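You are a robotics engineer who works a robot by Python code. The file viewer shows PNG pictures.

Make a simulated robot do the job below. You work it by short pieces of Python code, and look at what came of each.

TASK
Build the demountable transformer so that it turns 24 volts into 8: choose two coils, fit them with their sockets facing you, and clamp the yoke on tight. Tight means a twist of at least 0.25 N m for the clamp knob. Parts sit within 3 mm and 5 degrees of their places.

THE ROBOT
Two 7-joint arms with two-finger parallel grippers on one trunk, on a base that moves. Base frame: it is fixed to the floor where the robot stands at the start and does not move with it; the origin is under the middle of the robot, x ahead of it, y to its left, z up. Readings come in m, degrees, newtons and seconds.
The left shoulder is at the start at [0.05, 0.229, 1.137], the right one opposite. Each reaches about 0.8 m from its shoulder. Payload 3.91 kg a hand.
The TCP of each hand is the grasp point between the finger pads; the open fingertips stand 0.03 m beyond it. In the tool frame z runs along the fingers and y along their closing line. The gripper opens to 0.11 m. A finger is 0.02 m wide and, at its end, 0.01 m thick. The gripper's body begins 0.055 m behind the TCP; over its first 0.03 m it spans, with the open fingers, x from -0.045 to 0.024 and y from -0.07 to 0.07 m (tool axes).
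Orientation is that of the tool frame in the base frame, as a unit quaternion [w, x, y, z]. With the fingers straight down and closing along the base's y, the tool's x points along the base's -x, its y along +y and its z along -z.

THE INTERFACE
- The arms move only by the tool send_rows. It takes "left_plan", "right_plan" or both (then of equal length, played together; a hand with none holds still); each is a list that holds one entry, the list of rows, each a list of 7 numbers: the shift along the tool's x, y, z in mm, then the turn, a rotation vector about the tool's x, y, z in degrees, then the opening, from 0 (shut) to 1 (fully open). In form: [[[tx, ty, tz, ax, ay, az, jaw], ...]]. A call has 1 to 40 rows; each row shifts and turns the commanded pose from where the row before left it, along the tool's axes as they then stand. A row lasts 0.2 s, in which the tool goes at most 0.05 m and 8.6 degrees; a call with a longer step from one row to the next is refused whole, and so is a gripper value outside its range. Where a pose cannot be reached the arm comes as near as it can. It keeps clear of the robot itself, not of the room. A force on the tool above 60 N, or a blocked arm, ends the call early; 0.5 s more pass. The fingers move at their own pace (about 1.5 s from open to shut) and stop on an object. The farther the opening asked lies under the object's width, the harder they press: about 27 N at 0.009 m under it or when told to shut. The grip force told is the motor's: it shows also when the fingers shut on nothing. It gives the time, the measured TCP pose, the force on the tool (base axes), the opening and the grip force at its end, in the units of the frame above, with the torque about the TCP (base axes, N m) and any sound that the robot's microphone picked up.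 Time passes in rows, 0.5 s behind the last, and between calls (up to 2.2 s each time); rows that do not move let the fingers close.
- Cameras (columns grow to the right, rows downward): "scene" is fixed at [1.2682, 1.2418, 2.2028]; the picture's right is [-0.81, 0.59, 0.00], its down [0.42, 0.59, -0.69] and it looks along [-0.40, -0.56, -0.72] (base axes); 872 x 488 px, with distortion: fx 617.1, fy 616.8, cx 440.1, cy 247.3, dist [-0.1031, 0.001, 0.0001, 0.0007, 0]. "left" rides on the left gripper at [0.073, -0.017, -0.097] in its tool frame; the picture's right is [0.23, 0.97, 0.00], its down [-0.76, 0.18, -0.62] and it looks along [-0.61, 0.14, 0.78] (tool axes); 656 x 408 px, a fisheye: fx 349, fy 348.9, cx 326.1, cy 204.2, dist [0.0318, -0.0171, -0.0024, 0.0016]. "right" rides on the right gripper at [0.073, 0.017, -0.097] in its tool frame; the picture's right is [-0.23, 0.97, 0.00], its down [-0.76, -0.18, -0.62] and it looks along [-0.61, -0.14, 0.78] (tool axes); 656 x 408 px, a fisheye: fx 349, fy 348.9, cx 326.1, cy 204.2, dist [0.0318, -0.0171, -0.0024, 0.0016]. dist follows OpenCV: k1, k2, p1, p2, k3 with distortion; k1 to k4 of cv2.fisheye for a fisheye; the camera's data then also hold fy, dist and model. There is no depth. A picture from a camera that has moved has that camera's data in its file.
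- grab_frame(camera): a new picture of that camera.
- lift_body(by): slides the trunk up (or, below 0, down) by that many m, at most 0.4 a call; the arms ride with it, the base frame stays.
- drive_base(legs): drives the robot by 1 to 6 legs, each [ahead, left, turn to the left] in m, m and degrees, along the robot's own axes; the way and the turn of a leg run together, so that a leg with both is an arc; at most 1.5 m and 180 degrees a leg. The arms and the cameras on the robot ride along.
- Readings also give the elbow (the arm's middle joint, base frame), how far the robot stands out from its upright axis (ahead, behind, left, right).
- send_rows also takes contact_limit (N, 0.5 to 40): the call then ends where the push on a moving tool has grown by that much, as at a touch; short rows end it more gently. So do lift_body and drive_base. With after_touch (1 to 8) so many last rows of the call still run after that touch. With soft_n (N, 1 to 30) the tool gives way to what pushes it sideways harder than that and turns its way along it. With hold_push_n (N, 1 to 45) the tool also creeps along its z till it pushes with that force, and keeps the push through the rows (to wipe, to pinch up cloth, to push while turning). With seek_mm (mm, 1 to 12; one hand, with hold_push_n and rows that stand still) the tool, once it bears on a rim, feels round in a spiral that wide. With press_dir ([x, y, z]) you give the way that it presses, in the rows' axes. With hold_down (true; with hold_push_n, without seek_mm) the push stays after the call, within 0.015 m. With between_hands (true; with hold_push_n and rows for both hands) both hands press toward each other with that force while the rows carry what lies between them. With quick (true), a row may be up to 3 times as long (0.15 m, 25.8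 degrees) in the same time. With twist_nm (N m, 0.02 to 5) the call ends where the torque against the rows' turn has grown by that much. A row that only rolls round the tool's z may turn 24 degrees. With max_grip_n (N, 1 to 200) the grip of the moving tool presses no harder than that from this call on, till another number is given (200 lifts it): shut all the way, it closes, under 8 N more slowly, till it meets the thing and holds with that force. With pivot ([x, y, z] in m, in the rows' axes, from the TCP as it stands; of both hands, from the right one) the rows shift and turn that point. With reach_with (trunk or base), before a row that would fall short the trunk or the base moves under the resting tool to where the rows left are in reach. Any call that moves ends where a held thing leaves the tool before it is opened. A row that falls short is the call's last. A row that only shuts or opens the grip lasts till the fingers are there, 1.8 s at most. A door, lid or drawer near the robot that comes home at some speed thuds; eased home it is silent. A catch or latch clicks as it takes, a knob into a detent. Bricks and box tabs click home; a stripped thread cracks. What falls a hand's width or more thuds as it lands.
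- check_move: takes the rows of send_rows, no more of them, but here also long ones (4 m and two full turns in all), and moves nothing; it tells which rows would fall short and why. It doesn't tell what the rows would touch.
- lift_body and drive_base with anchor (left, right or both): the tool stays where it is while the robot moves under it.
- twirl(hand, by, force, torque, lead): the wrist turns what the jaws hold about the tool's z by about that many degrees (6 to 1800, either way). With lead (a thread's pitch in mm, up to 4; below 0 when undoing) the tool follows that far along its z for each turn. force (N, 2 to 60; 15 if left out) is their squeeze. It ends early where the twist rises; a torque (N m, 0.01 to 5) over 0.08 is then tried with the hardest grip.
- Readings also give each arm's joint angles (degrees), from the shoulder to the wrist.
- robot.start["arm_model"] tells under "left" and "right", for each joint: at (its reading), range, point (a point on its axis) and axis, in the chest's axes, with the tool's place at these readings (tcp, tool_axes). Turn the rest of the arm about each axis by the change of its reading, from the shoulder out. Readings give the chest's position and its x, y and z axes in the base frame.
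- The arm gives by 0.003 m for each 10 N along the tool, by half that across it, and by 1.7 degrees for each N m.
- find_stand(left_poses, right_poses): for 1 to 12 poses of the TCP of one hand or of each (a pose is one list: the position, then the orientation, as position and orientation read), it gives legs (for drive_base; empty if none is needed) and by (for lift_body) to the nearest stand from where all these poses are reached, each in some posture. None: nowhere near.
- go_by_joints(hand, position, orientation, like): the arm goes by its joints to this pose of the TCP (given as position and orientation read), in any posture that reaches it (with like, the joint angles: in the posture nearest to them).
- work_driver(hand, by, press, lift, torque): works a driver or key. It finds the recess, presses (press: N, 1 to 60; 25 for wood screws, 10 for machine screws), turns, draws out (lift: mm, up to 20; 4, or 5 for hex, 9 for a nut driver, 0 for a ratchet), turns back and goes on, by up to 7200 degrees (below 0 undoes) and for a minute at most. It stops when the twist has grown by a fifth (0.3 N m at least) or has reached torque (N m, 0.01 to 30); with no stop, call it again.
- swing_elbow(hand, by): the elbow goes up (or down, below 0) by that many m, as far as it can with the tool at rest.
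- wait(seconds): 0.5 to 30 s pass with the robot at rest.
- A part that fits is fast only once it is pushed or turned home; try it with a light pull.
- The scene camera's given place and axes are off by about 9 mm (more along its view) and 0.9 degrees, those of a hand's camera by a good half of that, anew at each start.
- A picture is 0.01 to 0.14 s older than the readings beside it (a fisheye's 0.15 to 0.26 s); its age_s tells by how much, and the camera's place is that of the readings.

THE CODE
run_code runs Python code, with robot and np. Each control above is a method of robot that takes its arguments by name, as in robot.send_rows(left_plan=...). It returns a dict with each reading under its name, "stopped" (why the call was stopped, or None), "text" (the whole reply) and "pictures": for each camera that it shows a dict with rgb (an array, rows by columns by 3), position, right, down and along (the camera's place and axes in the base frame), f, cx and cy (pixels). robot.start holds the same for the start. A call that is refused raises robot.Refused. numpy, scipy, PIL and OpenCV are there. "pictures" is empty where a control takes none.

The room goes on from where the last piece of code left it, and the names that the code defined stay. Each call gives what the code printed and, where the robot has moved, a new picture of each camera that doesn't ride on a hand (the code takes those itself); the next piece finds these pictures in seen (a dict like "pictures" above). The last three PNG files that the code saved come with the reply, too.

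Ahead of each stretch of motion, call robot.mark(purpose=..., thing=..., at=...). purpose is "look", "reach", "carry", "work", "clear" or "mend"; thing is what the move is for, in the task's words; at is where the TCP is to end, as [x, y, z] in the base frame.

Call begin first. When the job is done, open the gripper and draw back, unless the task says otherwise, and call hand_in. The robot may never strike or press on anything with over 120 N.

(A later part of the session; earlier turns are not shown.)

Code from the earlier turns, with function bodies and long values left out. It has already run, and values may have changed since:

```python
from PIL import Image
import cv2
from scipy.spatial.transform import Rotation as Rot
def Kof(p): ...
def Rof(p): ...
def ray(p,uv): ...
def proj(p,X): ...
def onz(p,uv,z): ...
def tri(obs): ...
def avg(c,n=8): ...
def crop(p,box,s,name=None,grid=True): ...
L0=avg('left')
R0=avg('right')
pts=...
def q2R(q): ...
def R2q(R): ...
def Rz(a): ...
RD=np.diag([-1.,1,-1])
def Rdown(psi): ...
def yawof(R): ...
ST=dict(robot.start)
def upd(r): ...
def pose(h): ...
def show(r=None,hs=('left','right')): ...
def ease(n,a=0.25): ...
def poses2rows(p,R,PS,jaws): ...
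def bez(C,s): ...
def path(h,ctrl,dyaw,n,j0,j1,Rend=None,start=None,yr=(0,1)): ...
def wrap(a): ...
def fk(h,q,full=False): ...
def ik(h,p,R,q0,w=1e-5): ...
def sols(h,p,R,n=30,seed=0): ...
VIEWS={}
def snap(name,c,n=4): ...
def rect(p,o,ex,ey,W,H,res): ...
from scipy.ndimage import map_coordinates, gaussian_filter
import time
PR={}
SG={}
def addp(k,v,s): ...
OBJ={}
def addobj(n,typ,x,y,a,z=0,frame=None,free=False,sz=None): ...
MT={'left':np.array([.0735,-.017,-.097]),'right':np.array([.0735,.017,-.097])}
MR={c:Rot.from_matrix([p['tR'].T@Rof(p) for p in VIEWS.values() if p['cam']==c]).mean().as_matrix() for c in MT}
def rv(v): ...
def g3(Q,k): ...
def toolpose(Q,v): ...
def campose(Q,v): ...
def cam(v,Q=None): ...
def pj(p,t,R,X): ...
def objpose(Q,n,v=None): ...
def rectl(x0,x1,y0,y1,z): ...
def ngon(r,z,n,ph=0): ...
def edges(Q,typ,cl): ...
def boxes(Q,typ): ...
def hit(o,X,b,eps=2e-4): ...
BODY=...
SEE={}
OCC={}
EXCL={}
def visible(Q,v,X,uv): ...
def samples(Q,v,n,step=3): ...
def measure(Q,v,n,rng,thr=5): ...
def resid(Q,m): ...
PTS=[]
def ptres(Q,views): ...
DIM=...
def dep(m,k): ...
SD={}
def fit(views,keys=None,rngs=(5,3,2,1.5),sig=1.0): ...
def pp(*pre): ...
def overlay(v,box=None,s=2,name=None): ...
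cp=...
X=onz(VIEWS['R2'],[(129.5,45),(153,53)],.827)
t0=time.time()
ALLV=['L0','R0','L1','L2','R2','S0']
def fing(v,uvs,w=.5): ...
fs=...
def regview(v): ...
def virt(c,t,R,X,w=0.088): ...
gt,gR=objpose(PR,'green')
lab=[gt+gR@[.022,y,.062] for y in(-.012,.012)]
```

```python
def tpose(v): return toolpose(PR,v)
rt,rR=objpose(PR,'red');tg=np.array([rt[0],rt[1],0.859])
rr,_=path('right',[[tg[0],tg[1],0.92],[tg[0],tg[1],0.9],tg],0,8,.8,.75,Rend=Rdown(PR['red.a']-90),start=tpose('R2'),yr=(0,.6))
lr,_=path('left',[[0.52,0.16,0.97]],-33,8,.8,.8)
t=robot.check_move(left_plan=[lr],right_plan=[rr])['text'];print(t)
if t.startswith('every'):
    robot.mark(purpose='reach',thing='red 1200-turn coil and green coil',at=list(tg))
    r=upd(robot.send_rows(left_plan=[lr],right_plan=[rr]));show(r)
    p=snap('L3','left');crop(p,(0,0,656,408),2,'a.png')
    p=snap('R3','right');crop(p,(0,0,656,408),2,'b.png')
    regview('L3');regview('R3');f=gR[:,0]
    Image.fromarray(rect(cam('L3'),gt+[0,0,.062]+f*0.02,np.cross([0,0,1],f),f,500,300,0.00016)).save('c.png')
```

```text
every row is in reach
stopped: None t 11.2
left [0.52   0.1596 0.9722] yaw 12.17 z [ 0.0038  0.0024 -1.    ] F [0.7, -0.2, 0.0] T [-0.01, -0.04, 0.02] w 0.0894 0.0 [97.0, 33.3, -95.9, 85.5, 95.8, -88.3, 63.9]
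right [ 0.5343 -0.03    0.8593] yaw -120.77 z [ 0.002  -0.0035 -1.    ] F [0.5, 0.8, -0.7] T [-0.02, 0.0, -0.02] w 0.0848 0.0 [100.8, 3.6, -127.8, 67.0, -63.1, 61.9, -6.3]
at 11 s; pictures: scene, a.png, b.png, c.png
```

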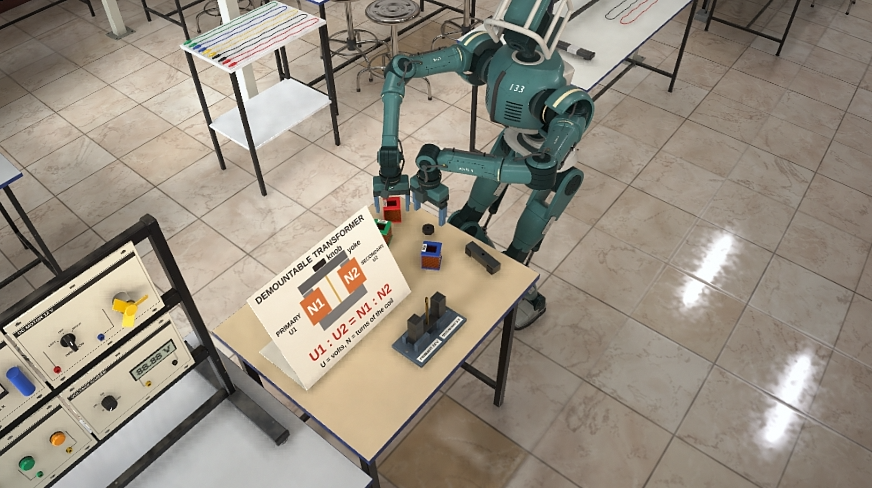

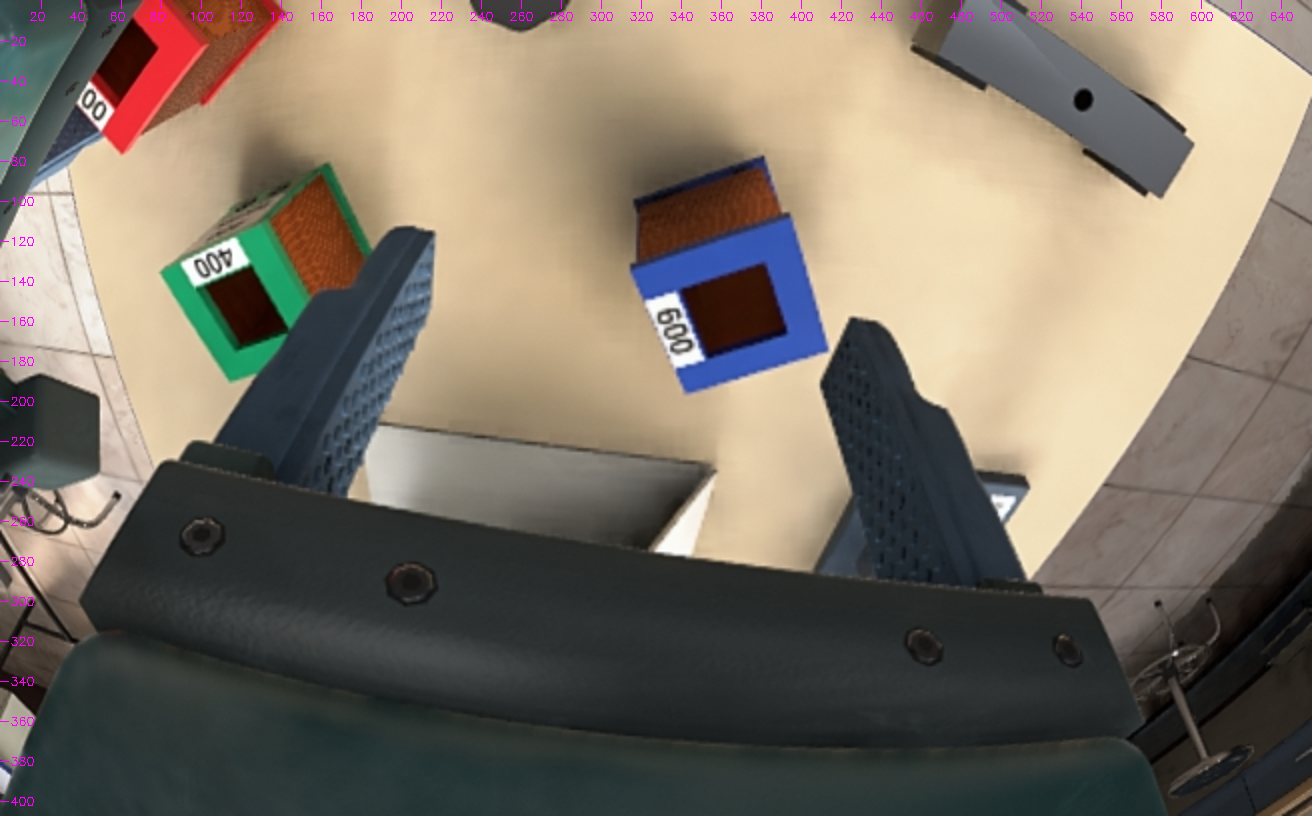

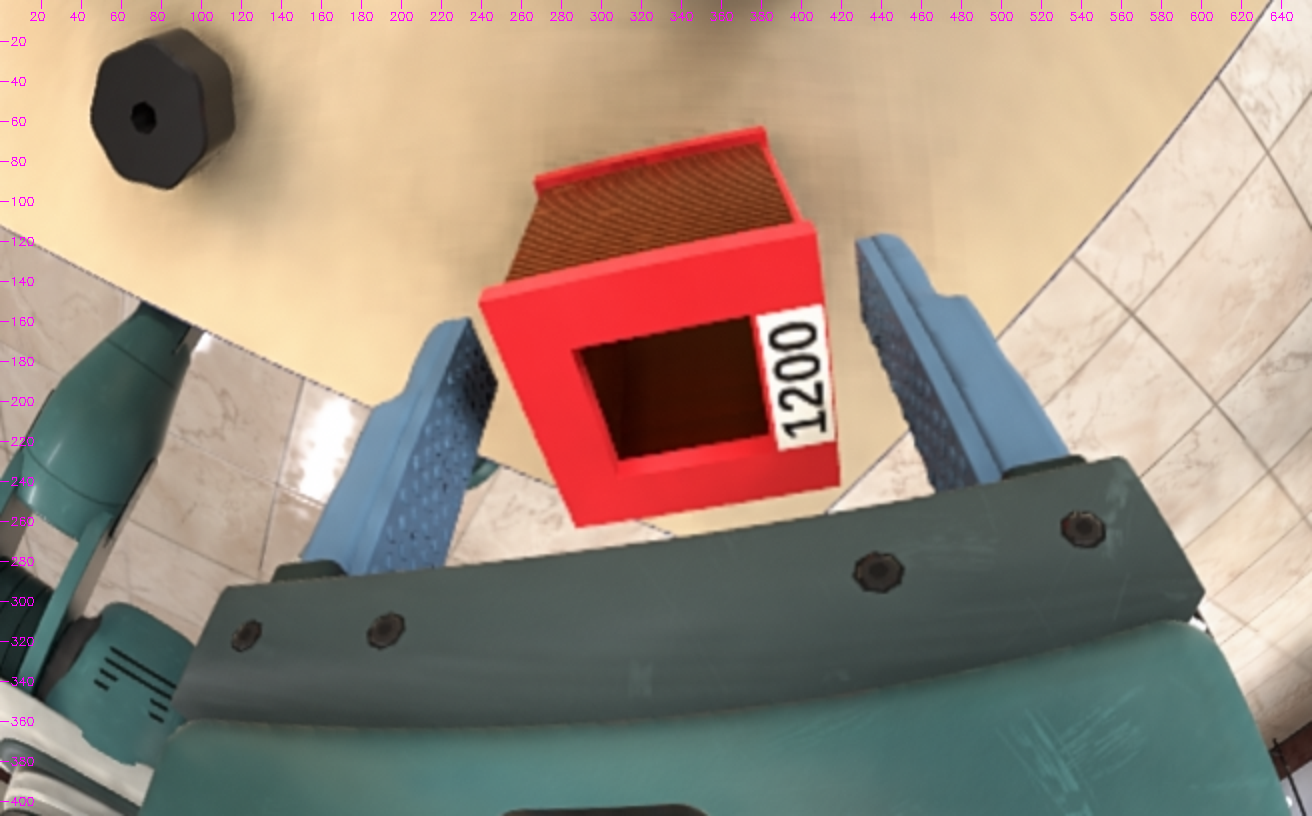

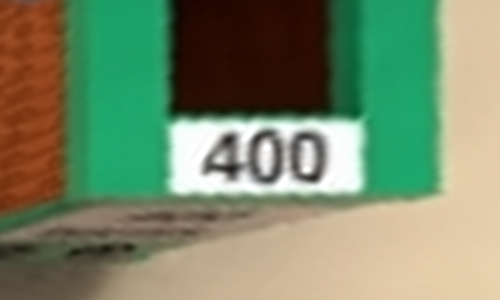

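```python
addp('kd',.0007,.0005);DIM['knob'].append('kd');DIM['coil'].append('ct')
_edges0=edges;_boxes0=boxes
def edges(Q,typ,cl):
    if typ=='coil':
        a,f,b,h,H,t=Q['ca'],Q['cf'],Q['cb'],Q['ch'],Q['cH'],Q['ct']
        return np.array(rectl(-b,f,-a,a,H)+rectl(-b,f,-a,a,H-t)+rectl(-h,h,-h,h,H)+rectl(-h,h,-h,h,H-t)+rectl(-b,f,-a,a,0),float)
    if typ=='knob':
        th=np.arange(57)*2*np.pi/56;r=Q['kr']+Q['kd']*np.cos(7*th);c=np.c_[r*np.cos(th),r*np.sin(th),0*th];B=np.stack([c[:-1],c[1:]],1)
        return np.concatenate([B+[0,0,Q['kH']],B,np.array(ngon(Q['kh'],Q['kH'],16))])
    return _edges0(Q,typ,cl)
def boxes(Q,typ):
    if typ=='knob':
        r=Q['kr']-Q['kd'];e=r*np.tan(np.pi/16); return [(-r,r,-e,e,0,Q['kH'],a*22.5) for a in range(8)]
    if typ=='coil':
        a,f,b,H,t,h=Q['ca'],Q['cf'],Q['cb'],Q['cH'],Q['ct'],Q['ch'];B=[]
        for m,z0,z1 in[(0,0,t),(0,H-t,H),(.0015,0,H)]: B+=[(-b+m,-h,-a+m,a-m,z0,z1),(h,f,-a+m,a-m,z0,z1),(-b+m,f,-a+m,-h,z0,z1),(-b+m,f,h,a-m,z0,z1)]
        return B
    return _boxes0(Q,typ)
def keep(Q,typ,cl,i,E):
    if typ=='core' and 16<=i<24:
        return [cl[1]<-Q['by0'],cl[0]>Q['bx'],cl[1]>Q['by1'],cl[0]<-Q['bx']][(i-16)%4]!=(i<20)
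    if typ=='coil':
        j=i%4;d=[-cl[1],cl[0],cl[1],-cl[0]][j]
        if i<4: return d<Q['ca']
        if i<8: return d>Q['ca'] and j!=1
        if i<12: return d>Q['ch'] and j!=1
        if i<16: return d<Q['ch'] and j!=1
        return d>Q['ca']
    if typ=='knob' and i<112:
        m=E[i].mean(0)[:2];d=(cl[:2]-m)@m/np.linalg.norm(m)/np.linalg.norm(cl[:2]-m); return d<-.15 if i<56 else d>.3
    return True
def samples(Q,v,n,step=3):
    p=VIEWS[v];t,R=campose(Q,v);ot,oR=objpose(Q,n,v);typ=OBJ[n]['typ'];cl=(t-ot)@oR;E0=edges(Q,typ,cl);E=E0@oR.T+ot
    L=np.linalg.norm(pj(p,t,R,E[:,0])-pj(p,t,R,E[:,1]),axis=1);I=[];S=[]
    for i,l in enumerate(L):
        if not keep(Q,typ,cl,i,E0): continue
        k=int(np.clip(l/step,1,24)); m=min(.45,2/max(l,1)); I+=[i]*k;S+=list(m+(1-2*m)*(np.arange(k)+.5)/k)
    I=np.array(I);S=np.array(S);D=E[I,1]-E[I,0];X=E[I,0]+S[:,None]*D;uv=pj(p,t,R,X);d=pj(p,t,R,X+D*1e-3)-uv;d/=np.linalg.norm(d,axis=1,keepdims=True)+1e-12
    ok=visible(Q,v,X,uv); return I[ok],S[ok],uv[ok],np.c_[-d[:,1],d[:,0]][ok]
def regview(v):
    p=VIEWS[v];c=p['cam'];d=np.zeros(3);a=np.zeros(3)
    if v!='V':
        R2=Rof(p)@MR[c].T;d=(p['position']-R2@MT[c]-p['tp'])/2;a=Rot.from_matrix(R2@p['tR'].T).as_rotvec(degrees=True)/2
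    for i in range(3): addp(f'{v}.t{i}',d[i],.0007);addp(f'{v}.r{i}',a[i],.15)
    return d*2000,a*2
ALLV=['L0','R0','L1','L2','R2','L3','R3','S0']
for v in ALLV[:-1]: print(v,*regview(v))
X=onz(cam('R2'),[(122.5,26)],.8165)[0];PR['knob.a']=np.degrees(np.arctan2(X[1]-PR['knob.y'],X[0]-PR['knob.x']))%(360/7);SG['knob.a']=(PR['knob.a'],20)
SEE.update(L3=['red','green','blue','yoke','table'],R3=['red','knob','table']);EXCL['L3']=[[(0,0),(75,0),(40,65),(50,70),(0,115)],[(0,180),(55,190),(55,240),(0,250)],[(175,205),(365,228),(345,285),(175,260)]]
for (i,j),uv in zip([(1,-1),(-1,-1)],[(419.5,242),(287.5,263.3)]):
    PTS.append(('R3','red',(lambda Q,i=i,j=j:(Q['cf'] if i>0 else -Q['cb'],j*Q['ca'],Q['cH'])),np.array(uv),1))
PTS.append(('L3','yoke',lambda Q:(0,0,Q['yH']),np.array((541.5,49.5)),1))
M=fit(ALLV,rngs=(8,6,5,4,3,2,1.5))
pp('dims','red','green','blue','core','yoke','knob','table','left','right','scene',*ALLV[:-1])
t,R=tpose('R3');print('red in tool',R.T@(objpose(PR,'red')[0]-t),yawof(R))
overlay('L3',None,2,'a.png');overlay('R3',(30,0,450,280),3,'c.png');
```

```text
L0 [ 0.3142 -0.6204 -0.7409] [ 0.0523 -0.1118 -0.0847]
R0 [ 0.3559 -1.3516  0.9756] [ 0.003   0.0183 -0.0441]
L1 [-1.0318 -0.6816  0.4824] [0.0003 0.0258 0.0072]
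L2 [ 0.0961  0.1808 -0.2878] [-0.116   0.0161  0.078 ]
R2 [-0.9137  0.1052  0.0455] [-0.0417  0.0049  0.0794]
L3 [0.6059 0.5517 0.2585] [ 0.0348 -0.0028 -0.132 ]
R3 [ 0.9068 -0.8057  0.2407] [-0.1454 -0.0944 -0.041 ]
L0/red:18,0.67 L0/green:64,0.10 L0/blue:62,0.16 L0/core:98,0.25 L0/yoke:57,0.17 L0/knob:64,0.21 L0/table:24,0.19 R0/red:93,0.30 R0/green:55,0.32 R0/core:106,0.10 R0/yoke:76,0.17 R0/knob:64,0.48 R0/table:36,0.10 L1/blue:139,0.23 L1/core:55,0.22 L1/yoke:72,0.18 L1/table:14,0.05 L2/blue:170,0.27 L2/core:20,0.12 L2/yoke:89,0.19 L2/table:13,0.18 R2/red:172,0.17 R2/knob:56,0.25 R2/table:19,0.17 L3/red:54,0.33 L3/green:48,0.24 L3/blue:150,0.20 L3/yoke:77,0.14 L3/table:12,0.12 R3/red:189,0.13 R3/knob:62,0.34 R3/table:8,0.24 S0/red:31,0.13 S0/blue:38,0.18 S0/core:92,0.14 S0/yoke:42,0.18 S0/knob:60,0.18 S0/table:67,0.12
dims zt=799.49(1.22) ca=27.86(0.10) cf=27.80(0.14) cb=27.66(0.12) ch=15.18(0.09) cH=62.57(0.35) ct=4.69(0.24) s=48.05(0.53) lw=14.80(0.18) lz=109.94(0.64) bx=99.35(0.60) by0=44.91(0.40) by1=58.08(0.65) bh=8.50(0.81) ez=39.55(1.69) ex=25.46(1.57) ey=26.02(0.76) sr=3.79(0.34) sz=154.95(1.68) yl=62.53(0.19) yw=15.00(0.09) yH=30.59(0.45) yh=4.36(0.12) kr=18.05(0.14) kH=17.59(0.44) kh=3.99(0.12) TW=750.00(20.00) TD=605.03(1.41) fx=9.44(0.31) fz=30.22(0.93) gx=23.60(0.73) gy1=45.48(0.81) gy2=24.83(0.39) gz1=-62.60(1.20) gz2=-62.82(1.14) gx2=23.33(0.92) kd=0.69(0.13)
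red x=537.52(0.45) y=-30.71(0.44) a=-31.14(0.18)
green x=622.47(0.56) y=39.56(0.51) a=-140.00(0.58)
blue x=549.34(0.45) y=209.06(0.39) a=-43.83(0.20)
core x=710.61(0.93) y=414.78(0.75) a=15.30(0.23)
yoke x=419.92(0.52) y=295.80(0.52) a=94.67(0.18)
knob x=482.60(0.44) y=94.61(0.41) a=24.96(1.56)
table x=312.57(1.01) y=436.25(1.19) a=15.74(0.16)
left t0=1.26(0.41) r0=-0.37(0.09) t1=1.65(0.34) r1=-0.07(0.11) t2=-1.07(1.05) r2=0.09(0.13)
right t0=1.85(0.44) r0=0.50(0.11) t1=-0.49(0.36) r1=0.59(0.12) t2=-4.27(1.06) r2=0.18(0.14)
scene t0=-1.10(5.53) r0=0.27(0.17) t1=2.81(3.99) r1=-0.20(0.19) t2=3.35(6.22) r2=-0.08(0.14)
L0 t0=-0.11(0.58) r0=0.04(0.10) t1=-0.07(0.57) r1=-0.01(0.11) t2=-0.56(0.56) r2=0.02(0.09)
R0 t0=0.33(0.60) r0=-0.02(0.11) t1=-0.40(0.57) r1=0.01(0.12) t2=0.05(0.55) r2=-0.00(0.11)
L1 t0=-0.42(0.44) r0=-0.10(0.11) t1=-0.80(0.43) r1=0.11(0.11) t2=0.26(0.43) r2=-0.05(0.09)
L2 t0=0.20(0.38) r0=0.03(0.11) t1=-0.70(0.39) r1=0.04(0.10) t2=0.34(0.39) r2=0.04(0.09)
R2 t0=-0.00(0.47) r0=0.10(0.11) t1=0.32(0.45) r1=-0.05(0.13) t2=0.75(0.41) r2=0.12(0.11)
L3 t0=-0.61(0.43) r0=0.04(0.10) t1=0.58(0.39) r1=-0.14(0.11) t2=-0.67(0.37) r2=-0.10(0.09)
R3 t0=0.77(0.46) r0=-0.12(0.11) t1=-0.28(0.43) r1=-0.12(0.12) t2=0.34(0.40) r2=-0.22(0.11)
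red in tool [0.0011 0.0019 0.0602] -120.98459064201714
at 11 s; pictures: a.png, c.png
```

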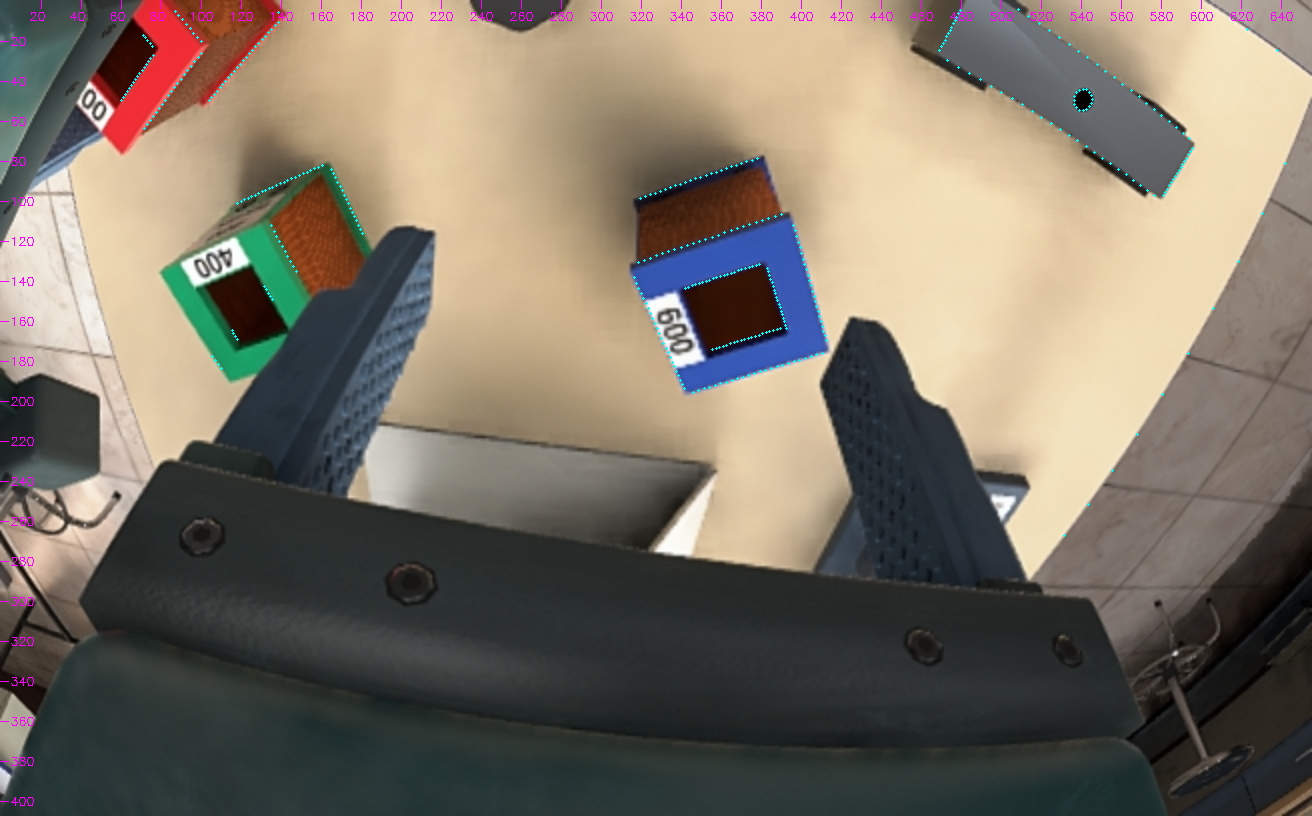

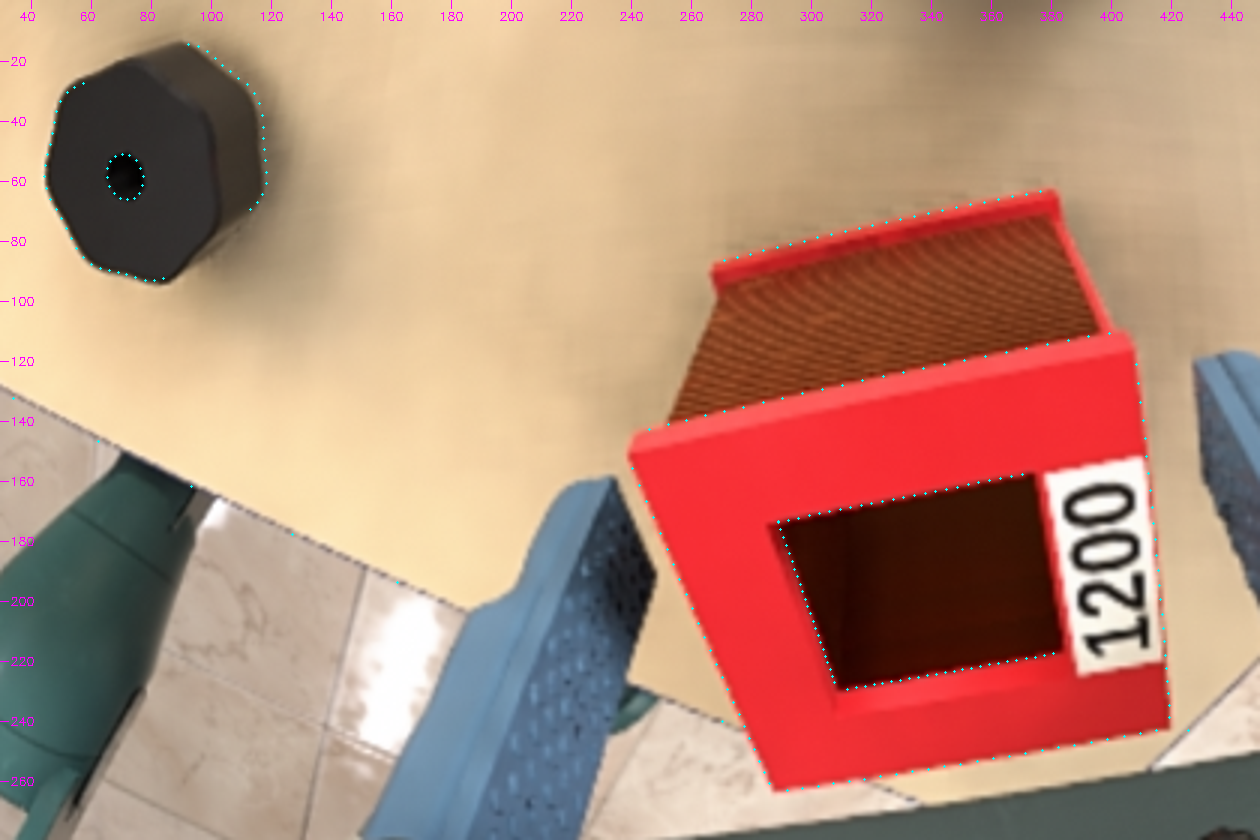

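```python
TO=np.array([PR['table.x'],PR['table.y'],0]);TU=Rz(15.7)[:,0];TV=-Rz(15.7)[:,1]
def uvz(X): X=np.array(X,float)-TO; return np.stack([X@TU,X@TV,X[...,2]],-1)
print('board',uvz(onz(cam('L2'),[(241,211),(62.5,86.5)],.8)),uvz(onz(cam('S0'),[(366.5,205)],1.05)),uvz(onz(cam('S0'),[(366.5,205)],1.07)))
for n in ['core','green','yoke','knob','blue']: print(n,uvz(objpose(PR,n)[0]))
robot.mark(purpose='reach',thing='red 1200-turn coil',at=[.5375,-.0307,.859])
r=upd(robot.send_rows(right_plan=[[[1.0,1.9,0,0,0,0,.62],[0,0,0,0,0,0,0]]]));show(r,['right'])
p=snap('R4','right');crop(p,(0,0,656,408),2,'a.png')
if .048<ST['right_gripper_width']<.06:
    p0,_=pose('right')
    rr,_=path('right',[p0+[0,0,.12],[.50,-.10,1.04],[.40,-.18,1.05]],-80,15,0,0,yr=(.15,1))
    lr,_=path('left',[[.51,.065,.975]],-62,11,.8,.8);lr=[[0,0,0,0,0,0,.8]]*4+lr
    print(np.linalg.norm(np.array(rr)[:,3:6],axis=1).max(),np.linalg.norm(np.array(lr)[:,3:6],axis=1).max())
    t=robot.check_move(left_plan=[lr],right_plan=[rr])['text'];print(t)
    if t.startswith('every'):
        robot.mark(purpose='carry',thing='red 1200-turn coil',at=[.40,-.18,1.05])
        r=upd(robot.send_rows(left_plan=[lr],right_plan=[rr]));show(r)
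        p=snap('L5','left');crop(p,(0,0,656,408),2,'b.png')
        p=snap('R5','right');crop(p,(0,0,656,408),2,'c.png')
```

```text
board [[0.2992 0.2551 0.8   ]
 [0.2954 0.4463 0.8   ]] [[0.2868 0.412  1.05  ]] [[0.3015 0.3959 1.07  ]]
core [0.3774 0.1284 0.7995]
green [0.191  0.4658 0.7995]
yoke [0.0653 0.1643 0.7995]
knob [0.0712 0.3749 0.7995]
blue [0.1665 0.2828 0.7995]
stopped: None t 12.4
right [ 0.5372 -0.0302  0.8593] yaw -120.92 z [ 0.0047 -0.0042 -1.    ] F [1.0, 1.1, -0.6] T [-0.04, -0.03, -0.03] w 0.0556 27.2 [100.5, 3.5, -127.7, 66.1, -63.0, 62.2, -6.8]
7.667689907039413 6.88779930245724
every row is in reach
stopped: None t 15.9
left [0.5095 0.0643 0.9749] yaw -49.95 z [ 0.001  -0.0027 -1.    ] F [-0.2, 0.3, -1.1] T [0.02, 0.0, 0.03] w 0.0894 0.0 [96.2, 20.1, -94.1, 81.2, 96.2, -88.8, 10.7]
right [ 0.4012 -0.1797  1.0506] yaw 159.02 z [-0.0012  0.0043 -1.    ] F [0.7, -0.2, -3.8] T [0.01, -0.04, -0.03] w 0.0556 27.4 [134.7, 41.4, -125.0, 113.1, -60.5, 76.4, 78.9]
at 16 s; pictures: scene, a.png, b.png, c.png
```

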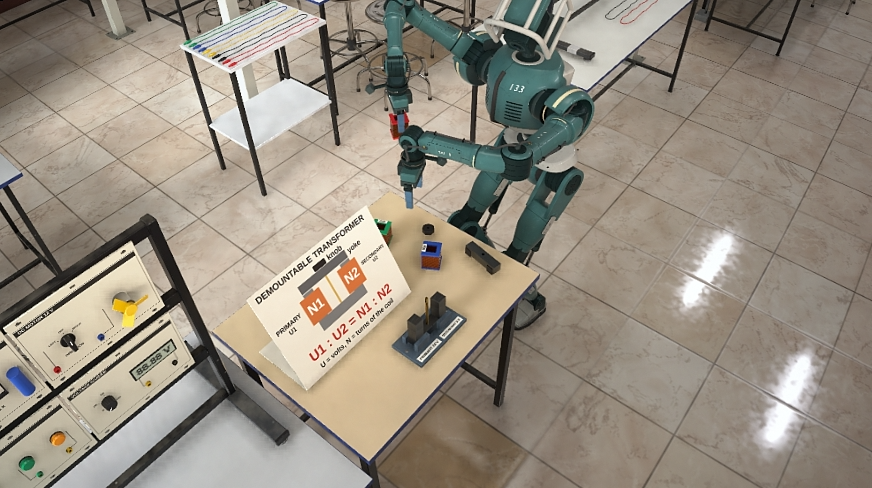

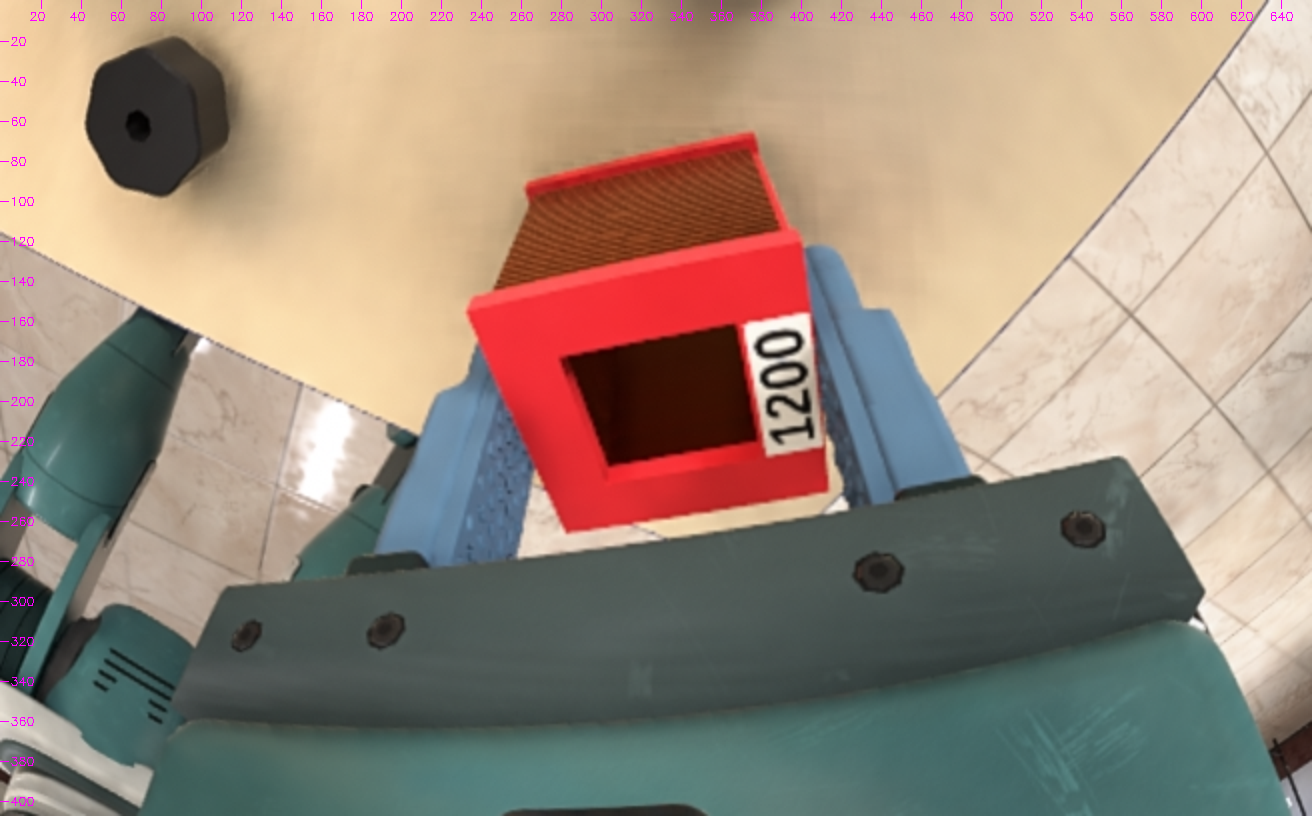

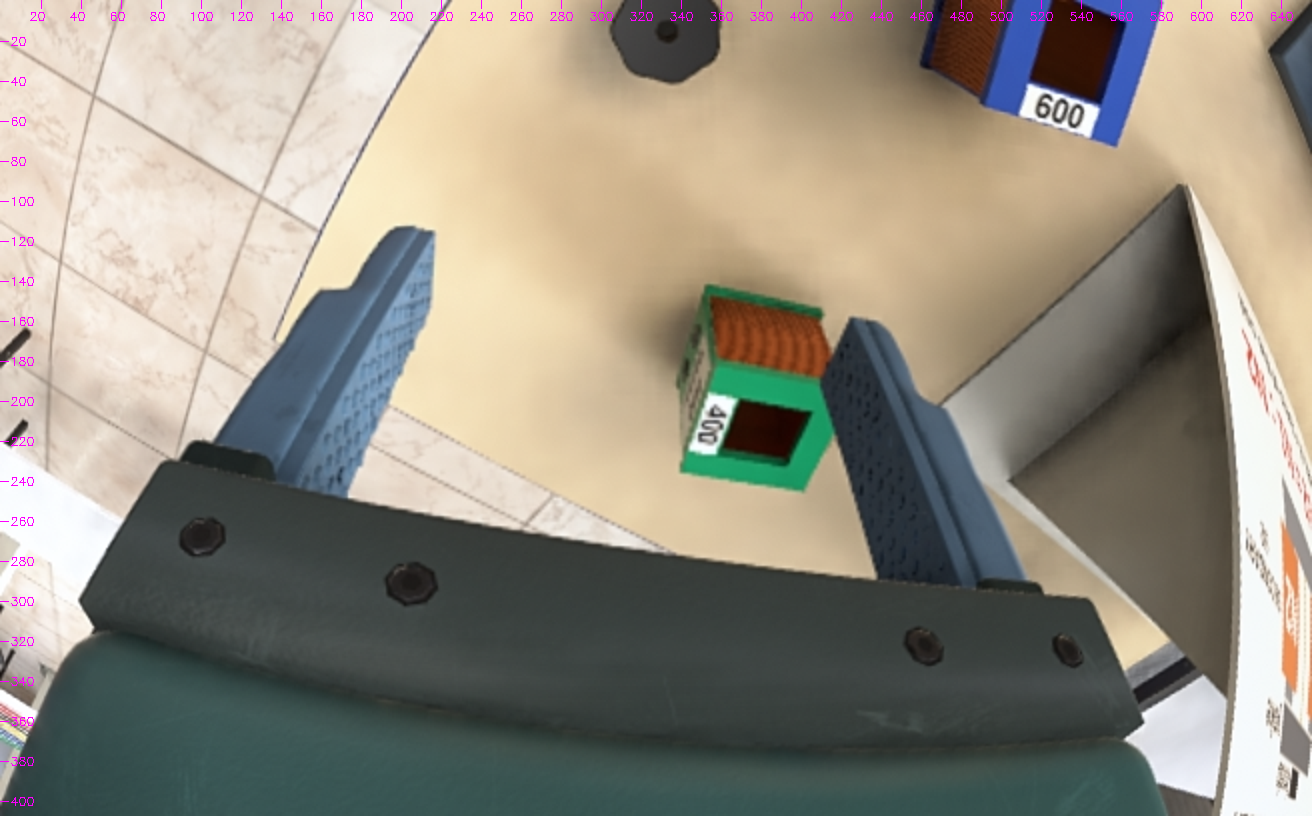

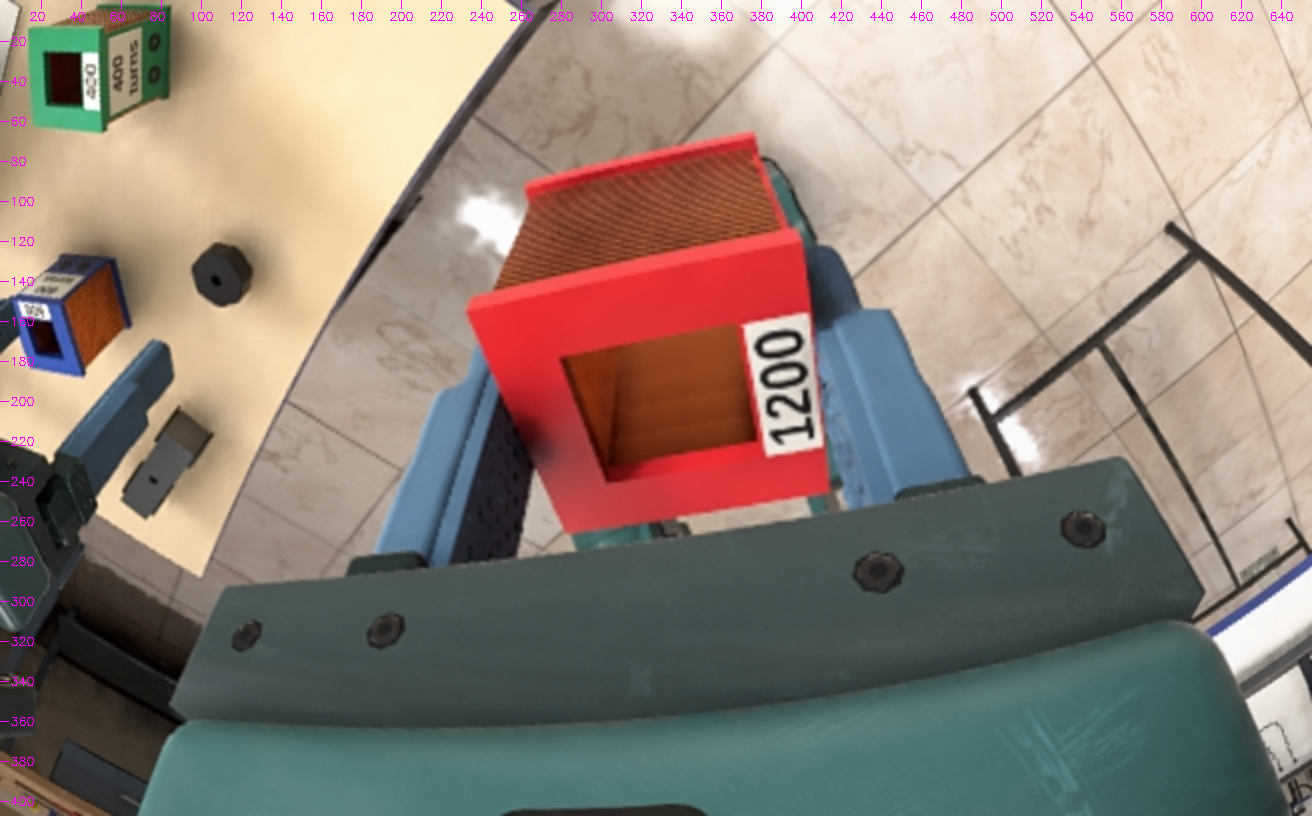

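```python
addobj('redH','coil',0,0,90,z=-.0602,frame='right',free=True)
for v in ['L5','R5']: regview(v)
SEE.update(L5=['green','blue','knob','table'],R5=['redH','green','blue','knob','yoke']);EXCL['L5']=[[(590,85),(656,200),(656,408),(470,408),(460,200)]]
PTS.append(('R5','yoke',lambda Q:(0,0,Q['yH']),np.array((76.3,239.8)),1));PTS.append(('R5','knob',lambda Q:(0,0,Q['kH']),np.array((107.3,140.3)),1))
ALLV=['L0','R0','L1','L2','R2','L3','R3','L5','R5','S0']
M=fit(ALLV,rngs=(5,4,3,2,1.5))
pp('dims','redH','green','core','yoke','knob','left','right','L5','R5')
robot.mark(purpose='reach',thing='green 400-turn coil',at=[.6225,.0396,.859])
r=upd(robot.drive_base(legs=[[0.085,-0.015,0]]));print(r['text'])
p=snap('L6','left');regview('L6');SEE['L6']=['green'];overlay('L6',None,2,'a.png')
p=snap('R6','right');regview('R6');SEE['R6']=['redH','green','blue','knob','yoke'];overlay('R6',None,2,'b.png');
```

```text
L0/red:18,0.22 L0/green:63,0.09 L0/blue:62,0.10 L0/core:98,0.26 L0/yoke:56,0.18 L0/knob:62,0.20 L0/table:24,0.11 R0/red:93,0.19 R0/green:56,0.17 R0/core:108,0.10 R0/yoke:78,0.18 R0/knob:64,0.43 R0/table:50,0.15 L1/blue:137,0.25 L1/core:55,0.22 L1/yoke:72,0.17 L1/table:14,0.02 L2/blue:170,0.26 L2/core:20,0.11 L2/yoke:89,0.19 L2/table:13,0.21 R2/red:172,0.18 R2/knob:56,0.28 R2/table:17,0.35 L3/red:51,0.28 L3/green:48,0.10 L3/blue:153,0.19 L3/yoke:79,0.15 L3/table:12,0.12 R3/red:187,0.14 R3/knob:46,0.23 R3/table:7,0.19 L5/green:106,0.18 L5/blue:99,0.13 L5/knob:46,0.58 L5/table:10,0.09 R5/redH:128,0.30 R5/green:66,0.17 R5/blue:51,0.18 R5/knob:47,0.17 R5/yoke:48,0.32 S0/red:31,0.13 S0/blue:38,0.12 S0/core:92,0.14 S0/yoke:42,0.20 S0/knob:59,0.17 S0/table:69,0.12
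dims zt=798.77(1.16) ca=27.85(0.09) cf=28.04(0.13) cb=27.49(0.12) ch=15.16(0.08) cH=63.42(0.29) ct=4.87(0.21) s=47.99(0.51) lw=14.81(0.18) lz=110.19(0.61) bx=99.26(0.59) by0=44.91(0.40) by1=57.96(0.64) bh=8.71(0.80) ez=39.72(1.69) ex=25.45(1.57) ey=26.04(0.76) sr=3.79(0.34) sz=155.16(1.68) yl=62.53(0.18) yw=15.03(0.08) yH=31.32(0.38) yh=4.35(0.12) kr=18.23(0.13) kH=19.19(0.36) kh=3.92(0.11) TW=750.00(20.00) TD=605.04(1.26) fx=9.45(0.31) fz=30.21(0.93) gx=23.35(0.70) gy1=45.59(0.76) gy2=24.90(0.37) gz1=-62.62(1.19) gz2=-62.83(1.13) gx2=23.09(0.90) kd=0.63(0.13)
redH x=1.80(0.39) y=-5.50(0.90) a=88.21(0.40) z=-61.08(1.15) rx=-4.08(0.91) ry=-1.18(0.17)
green x=622.56(0.44) y=39.29(0.43) a=-139.57(0.35)
core x=710.42(0.90) y=414.63(0.72) a=15.26(0.23)
yoke x=419.62(0.49) y=295.45(0.48) a=94.68(0.17)
knob x=482.18(0.36) y=94.87(0.33) a=25.07(1.59)
left t0=1.01(0.38) r0=-0.35(0.08) t1=1.59(0.30) r1=0.07(0.10) t2=-1.28(1.05) r2=0.05(0.11)
right t0=1.69(0.40) r0=0.64(0.09) t1=-0.28(0.32) r1=0.70(0.09) t2=-4.48(1.05) r2=0.20(0.12)
L5 t0=0.32(0.45) r0=-0.06(0.11) t1=-0.06(0.44) r1=0.01(0.12) t2=-0.28(0.41) r2=-0.04(0.10)
R5 t0=-0.19(0.61) r0=0.05(0.10) t1=-0.61(0.56) r1=-0.05(0.12) t2=-0.32(0.61) r2=-0.06(0.10)
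time: 17.2
left_position: [0.5957, 0.0493, 0.9746]
left_orientation: [-0.001, 0.421, 0.907, -0.001]
left_contact_force: [1.1, 0.0, -0.1]
left_ft_torque: [-0.02, -0.02, 0.01]
left_gripper_width: 0.0894
left_grasp_force: 0.0
left_joint angles: [96.2, 20.1, -94.1, 81.3, 96.1, -88.7, 11.0]
left_elbow: [0.4333, 0.3024, 1.1701]
right_position: [0.4889, -0.1952, 1.0505]
right_orientation: [-0.002, 0.984, -0.181, -0.001]
right_contact_force: [0.1, 0.2, -4.6]
right_ft_torque: [0.0, 0.02, -0.01]
right_gripper_width: 0.0556
right_grasp_force: 26.8
right_joint angles: [134.7, 41.3, -125.1, 113.1, -60.6, 76.3, 78.8]
right_elbow: [0.3143, -0.4338, 1.3001]
trunk travel left (down, up): [-0.357, 0.146]
robot x, y, heading: [0.0855, -0.0139, 0.3]
stands out: [0.569, 0.295, 0.379, 0.492]
chest position: [0.085, -0.0151, 1.1372]
chest axes: [[1.0, 0.0, -0.0009], [0.0, 1.0, 0.0002], [0.0009, -0.0002, 1.0]]
at 17 s; pictures: scene, a.png, b.png
```

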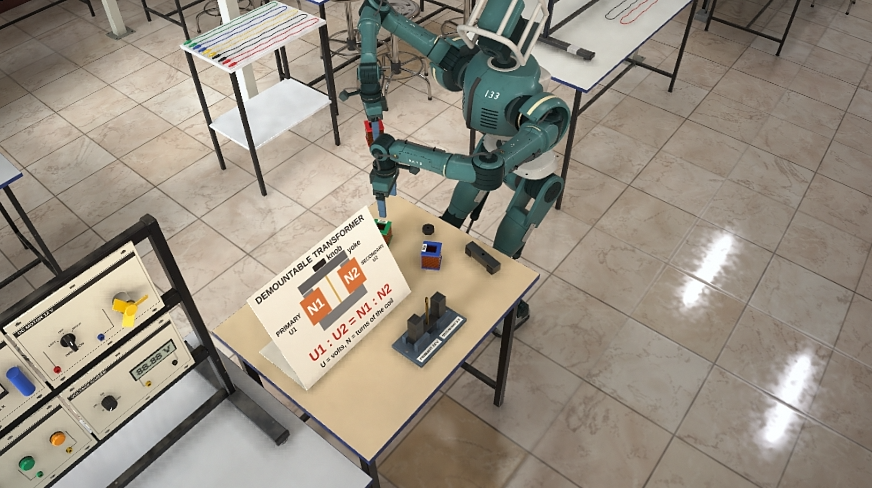

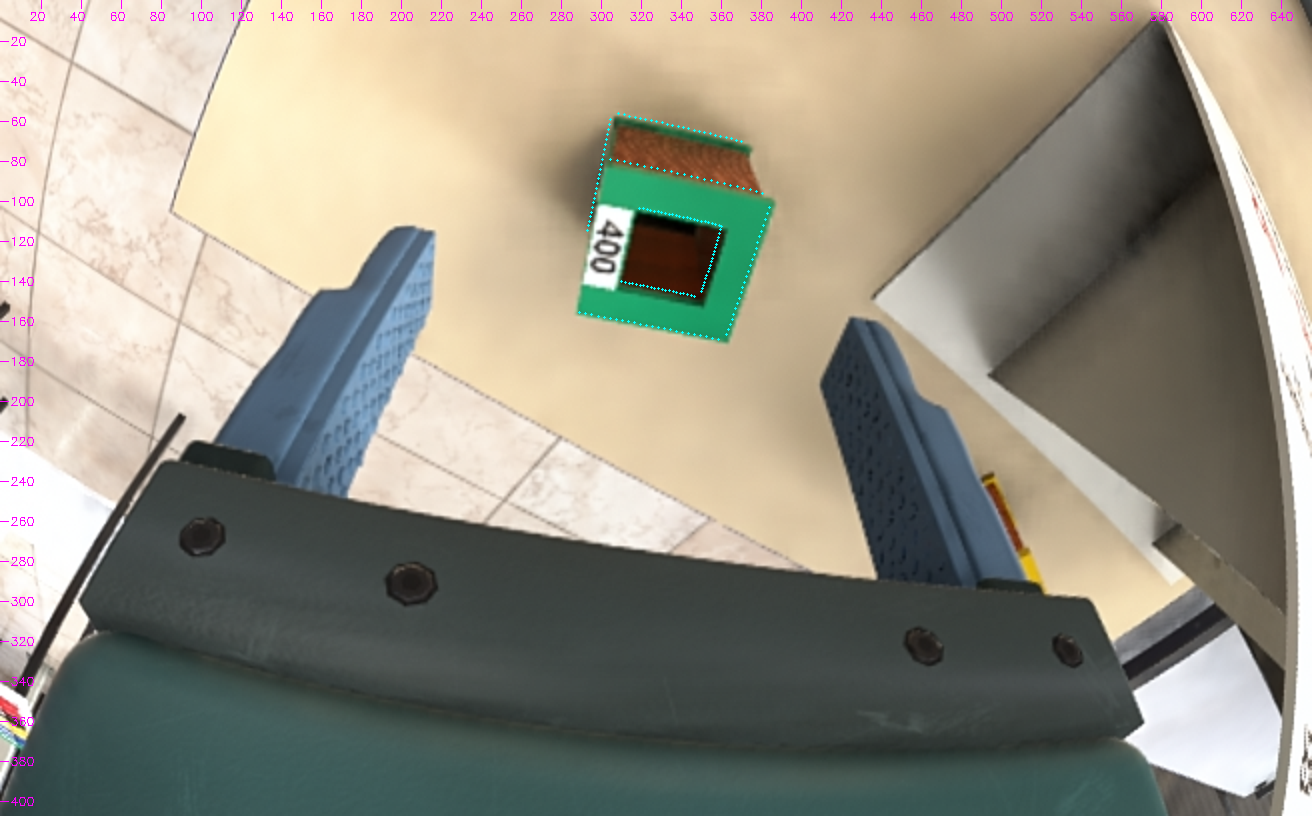

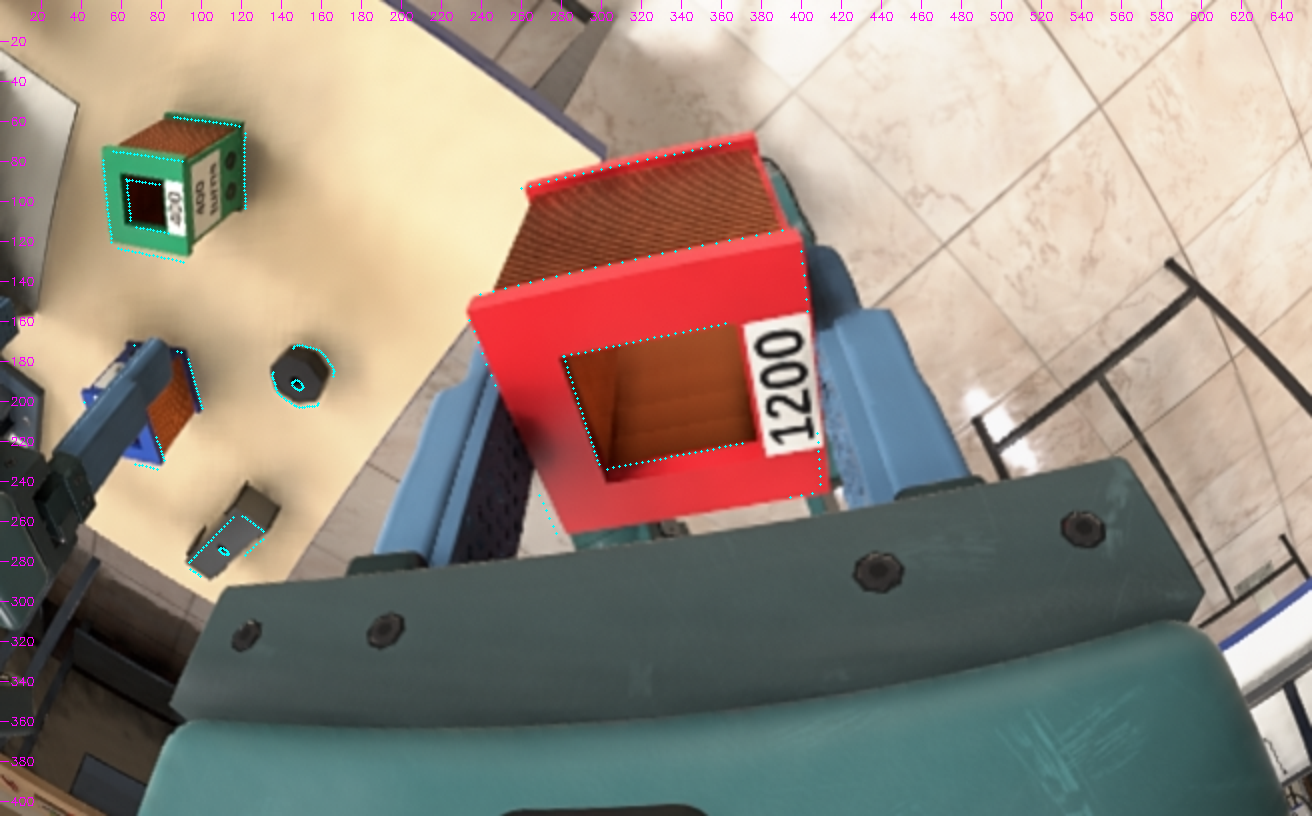

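```python
addobj('redH','coil',0,0,90,z=-.0602,frame='right',free=True)
for k in['rx','ry']: addp('redH.'+k,0,.4)
def ccorner(v,n,lst,w=1):
    for (i,j),uv in lst: PTS.append((v,n,(lambda Q,i=i,j=j:(Q['cf'] if i>0 else -Q['cb'],j*Q['ca'],Q['cH'])),np.array(uv),w))
regview('R4');SEE['R4']=['redH','knob']
ccorner('R4','redH',[((1,-1),(413.5,245)),((-1,-1),(282.5,266)),((-1,1),(233.3,155.5))])
ALLV=['L0','R0','L1','L2','R2','L3','R3','R4','L5','R5','L6','R6','S0']
M=fit(ALLV,rngs=(5,4,3,2,1.5))
pp('dims','redH','green','core','yoke','knob','left','right','L6','R6')
gt,gR=objpose(PR,'green');tg=np.array([gt[0],gt[1],0.8595])
lr,_=path('left',[[tg[0],tg[1],0.95],[tg[0],tg[1],0.92],tg],0,9,.8,.75,Rend=Rdown(PR['green.a']+90),start=tpose('L6'),yr=(0,.6))
t=robot.check_move(left_plan=[lr])['text'];print(t)
if t.startswith('every'):
    r=upd(robot.send_rows(left_plan=[lr]));show(r)
    snap('L7','left');regview('L7');SEE['L7']=['green']
    snap('R7','right');regview('R7');SEE['R7']=['redH','green','knob']
    vk=lambda *vs:[f'{v}.{a}{i}' for v in vs for a in 'tr' for i in range(3)]
    fit(['L7'],vk('L7'),rngs=(8,6,4,2))
    t,R=tpose('L7');print('green in tool',R.T@(gt-t),yawof(R))
    overlay('L7',None,2,'a.png');overlay('R7',None,2,'b.png')
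```

```text
L0/red:18,0.18 L0/green:64,0.09 L0/blue:63,0.09 L0/core:99,0.26 L0/yoke:56,0.17 L0/knob:64,0.21 L0/table:24,0.12 R0/red:92,0.18 R0/green:55,0.17 R0/core:108,0.10 R0/yoke:78,0.20 R0/knob:64,0.42 R0/table:49,0.14 L1/blue:139,0.22 L1/core:55,0.21 L1/yoke:72,0.17 L1/table:14,0.05 L2/blue:170,0.27 L2/core:20,0.10 L2/yoke:89,0.21 L2/table:13,0.27 R2/red:172,0.20 R2/knob:56,0.30 R2/table:17,0.36 L3/red:56,0.32 L3/green:47,0.14 L3/blue:155,0.18 L3/yoke:79,0.14 L3/table:12,0.12 R3/red:187,0.12 R3/knob:48,0.27 R3/table:8,0.20 R4/redH:147,0.16 R4/knob:49,0.22 L5/green:105,0.19 L5/blue:99,0.13 L5/knob:42,0.75 L5/table:10,0.04 R5/redH:146,0.12 R5/green:67,0.20 R5/blue:51,0.22 R5/knob:56,0.31 R5/yoke:48,0.30 L6/green:158,0.17 R6/redH:136,0.13 R6/green:80,0.16 R6/blue:22,0.22 R6/knob:50,0.21 R6/yoke:40,0.24 S0/red:31,0.14 S0/blue:38,0.12 S0/core:93,0.14 S0/yoke:42,0.20 S0/knob:59,0.18 S0/table:69,0.12
dims zt=798.82(1.13) ca=27.85(0.08) cf=27.94(0.10) cb=27.64(0.09) ch=15.20(0.07) cH=63.33(0.26) ct=4.92(0.19) s=48.03(0.50) lw=14.82(0.18) lz=110.24(0.61) bx=99.27(0.59) by0=44.94(0.40) by1=57.94(0.63) bh=8.74(0.79) ez=39.70(1.69) ex=25.40(1.57) ey=26.05(0.76) sr=3.80(0.34) sz=155.22(1.68) yl=62.56(0.17) yw=15.05(0.08) yH=31.13(0.36) yh=4.34(0.11) kr=18.07(0.12) kH=19.24(0.33) kh=3.93(0.10) TW=750.00(20.00) TD=605.09(1.21) fx=9.48(0.31) fz=30.24(0.93) gx=23.21(0.70) gy1=45.92(0.75) gy2=25.06(0.36) gz1=-62.48(1.19) gz2=-62.71(1.12) gx2=22.91(0.89) kd=0.60(0.11)
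redH x=-0.27(0.33) y=-0.41(0.35) a=90.04(0.16) z=-60.28(1.09) rx=-0.27(0.26) ry=0.10(0.11)
green x=623.05(0.36) y=39.06(0.38) a=-139.47(0.24)
core x=710.58(0.87) y=414.79(0.69) a=15.31(0.23)
yoke x=419.75(0.48) y=295.29(0.46) a=94.73(0.17)
knob x=482.46(0.32) y=94.74(0.30) a=25.13(1.33)
left t0=1.21(0.36) r0=-0.32(0.08) t1=1.45(0.29) r1=0.03(0.09) t2=-1.34(1.04) r2=0.01(0.11)
right t0=1.93(0.37) r0=0.64(0.08) t1=-0.24(0.30) r1=0.65(0.08) t2=-4.58(1.05) r2=0.13(0.11)
L6 t0=-0.75(0.46) r0=-0.07(0.12) t1=-0.12(0.41) r1=-0.07(0.12) t2=0.41(0.47) r2=-0.09(0.14)
R6 t0=-1.66(0.58) r0=0.09(0.10) t1=0.13(0.54) r1=0.11(0.11) t2=-0.24(0.59) r2=0.17(0.10)
every row is in reach
stopped: None t 19.5
left [0.6242 0.0384 0.8578] yaw -49.54 z [-0.0017 -0.0036 -1.    ] F [0.1, -0.4, 0.3] T [0.0, 0.02, 0.03] w 0.0836 0.0 [85.0, 13.8, -99.0, 68.4, 89.4, -78.7, 5.7]
right [ 0.4889 -0.1953  1.0509] yaw 159.02 z [-0.0012  0.0043 -1.    ] F [0.7, -0.1, -2.5] T [0.02, 0.01, 0.02] w 0.0556 27.1 [134.8, 41.3, -125.0, 113.1, -60.5, 76.5, 78.8]
L7/green:170,0.21
green in tool [0.0021 0.0004 0.0597] -49.46767984906464
at 19 s; pictures: scene, a.png, b.png
```

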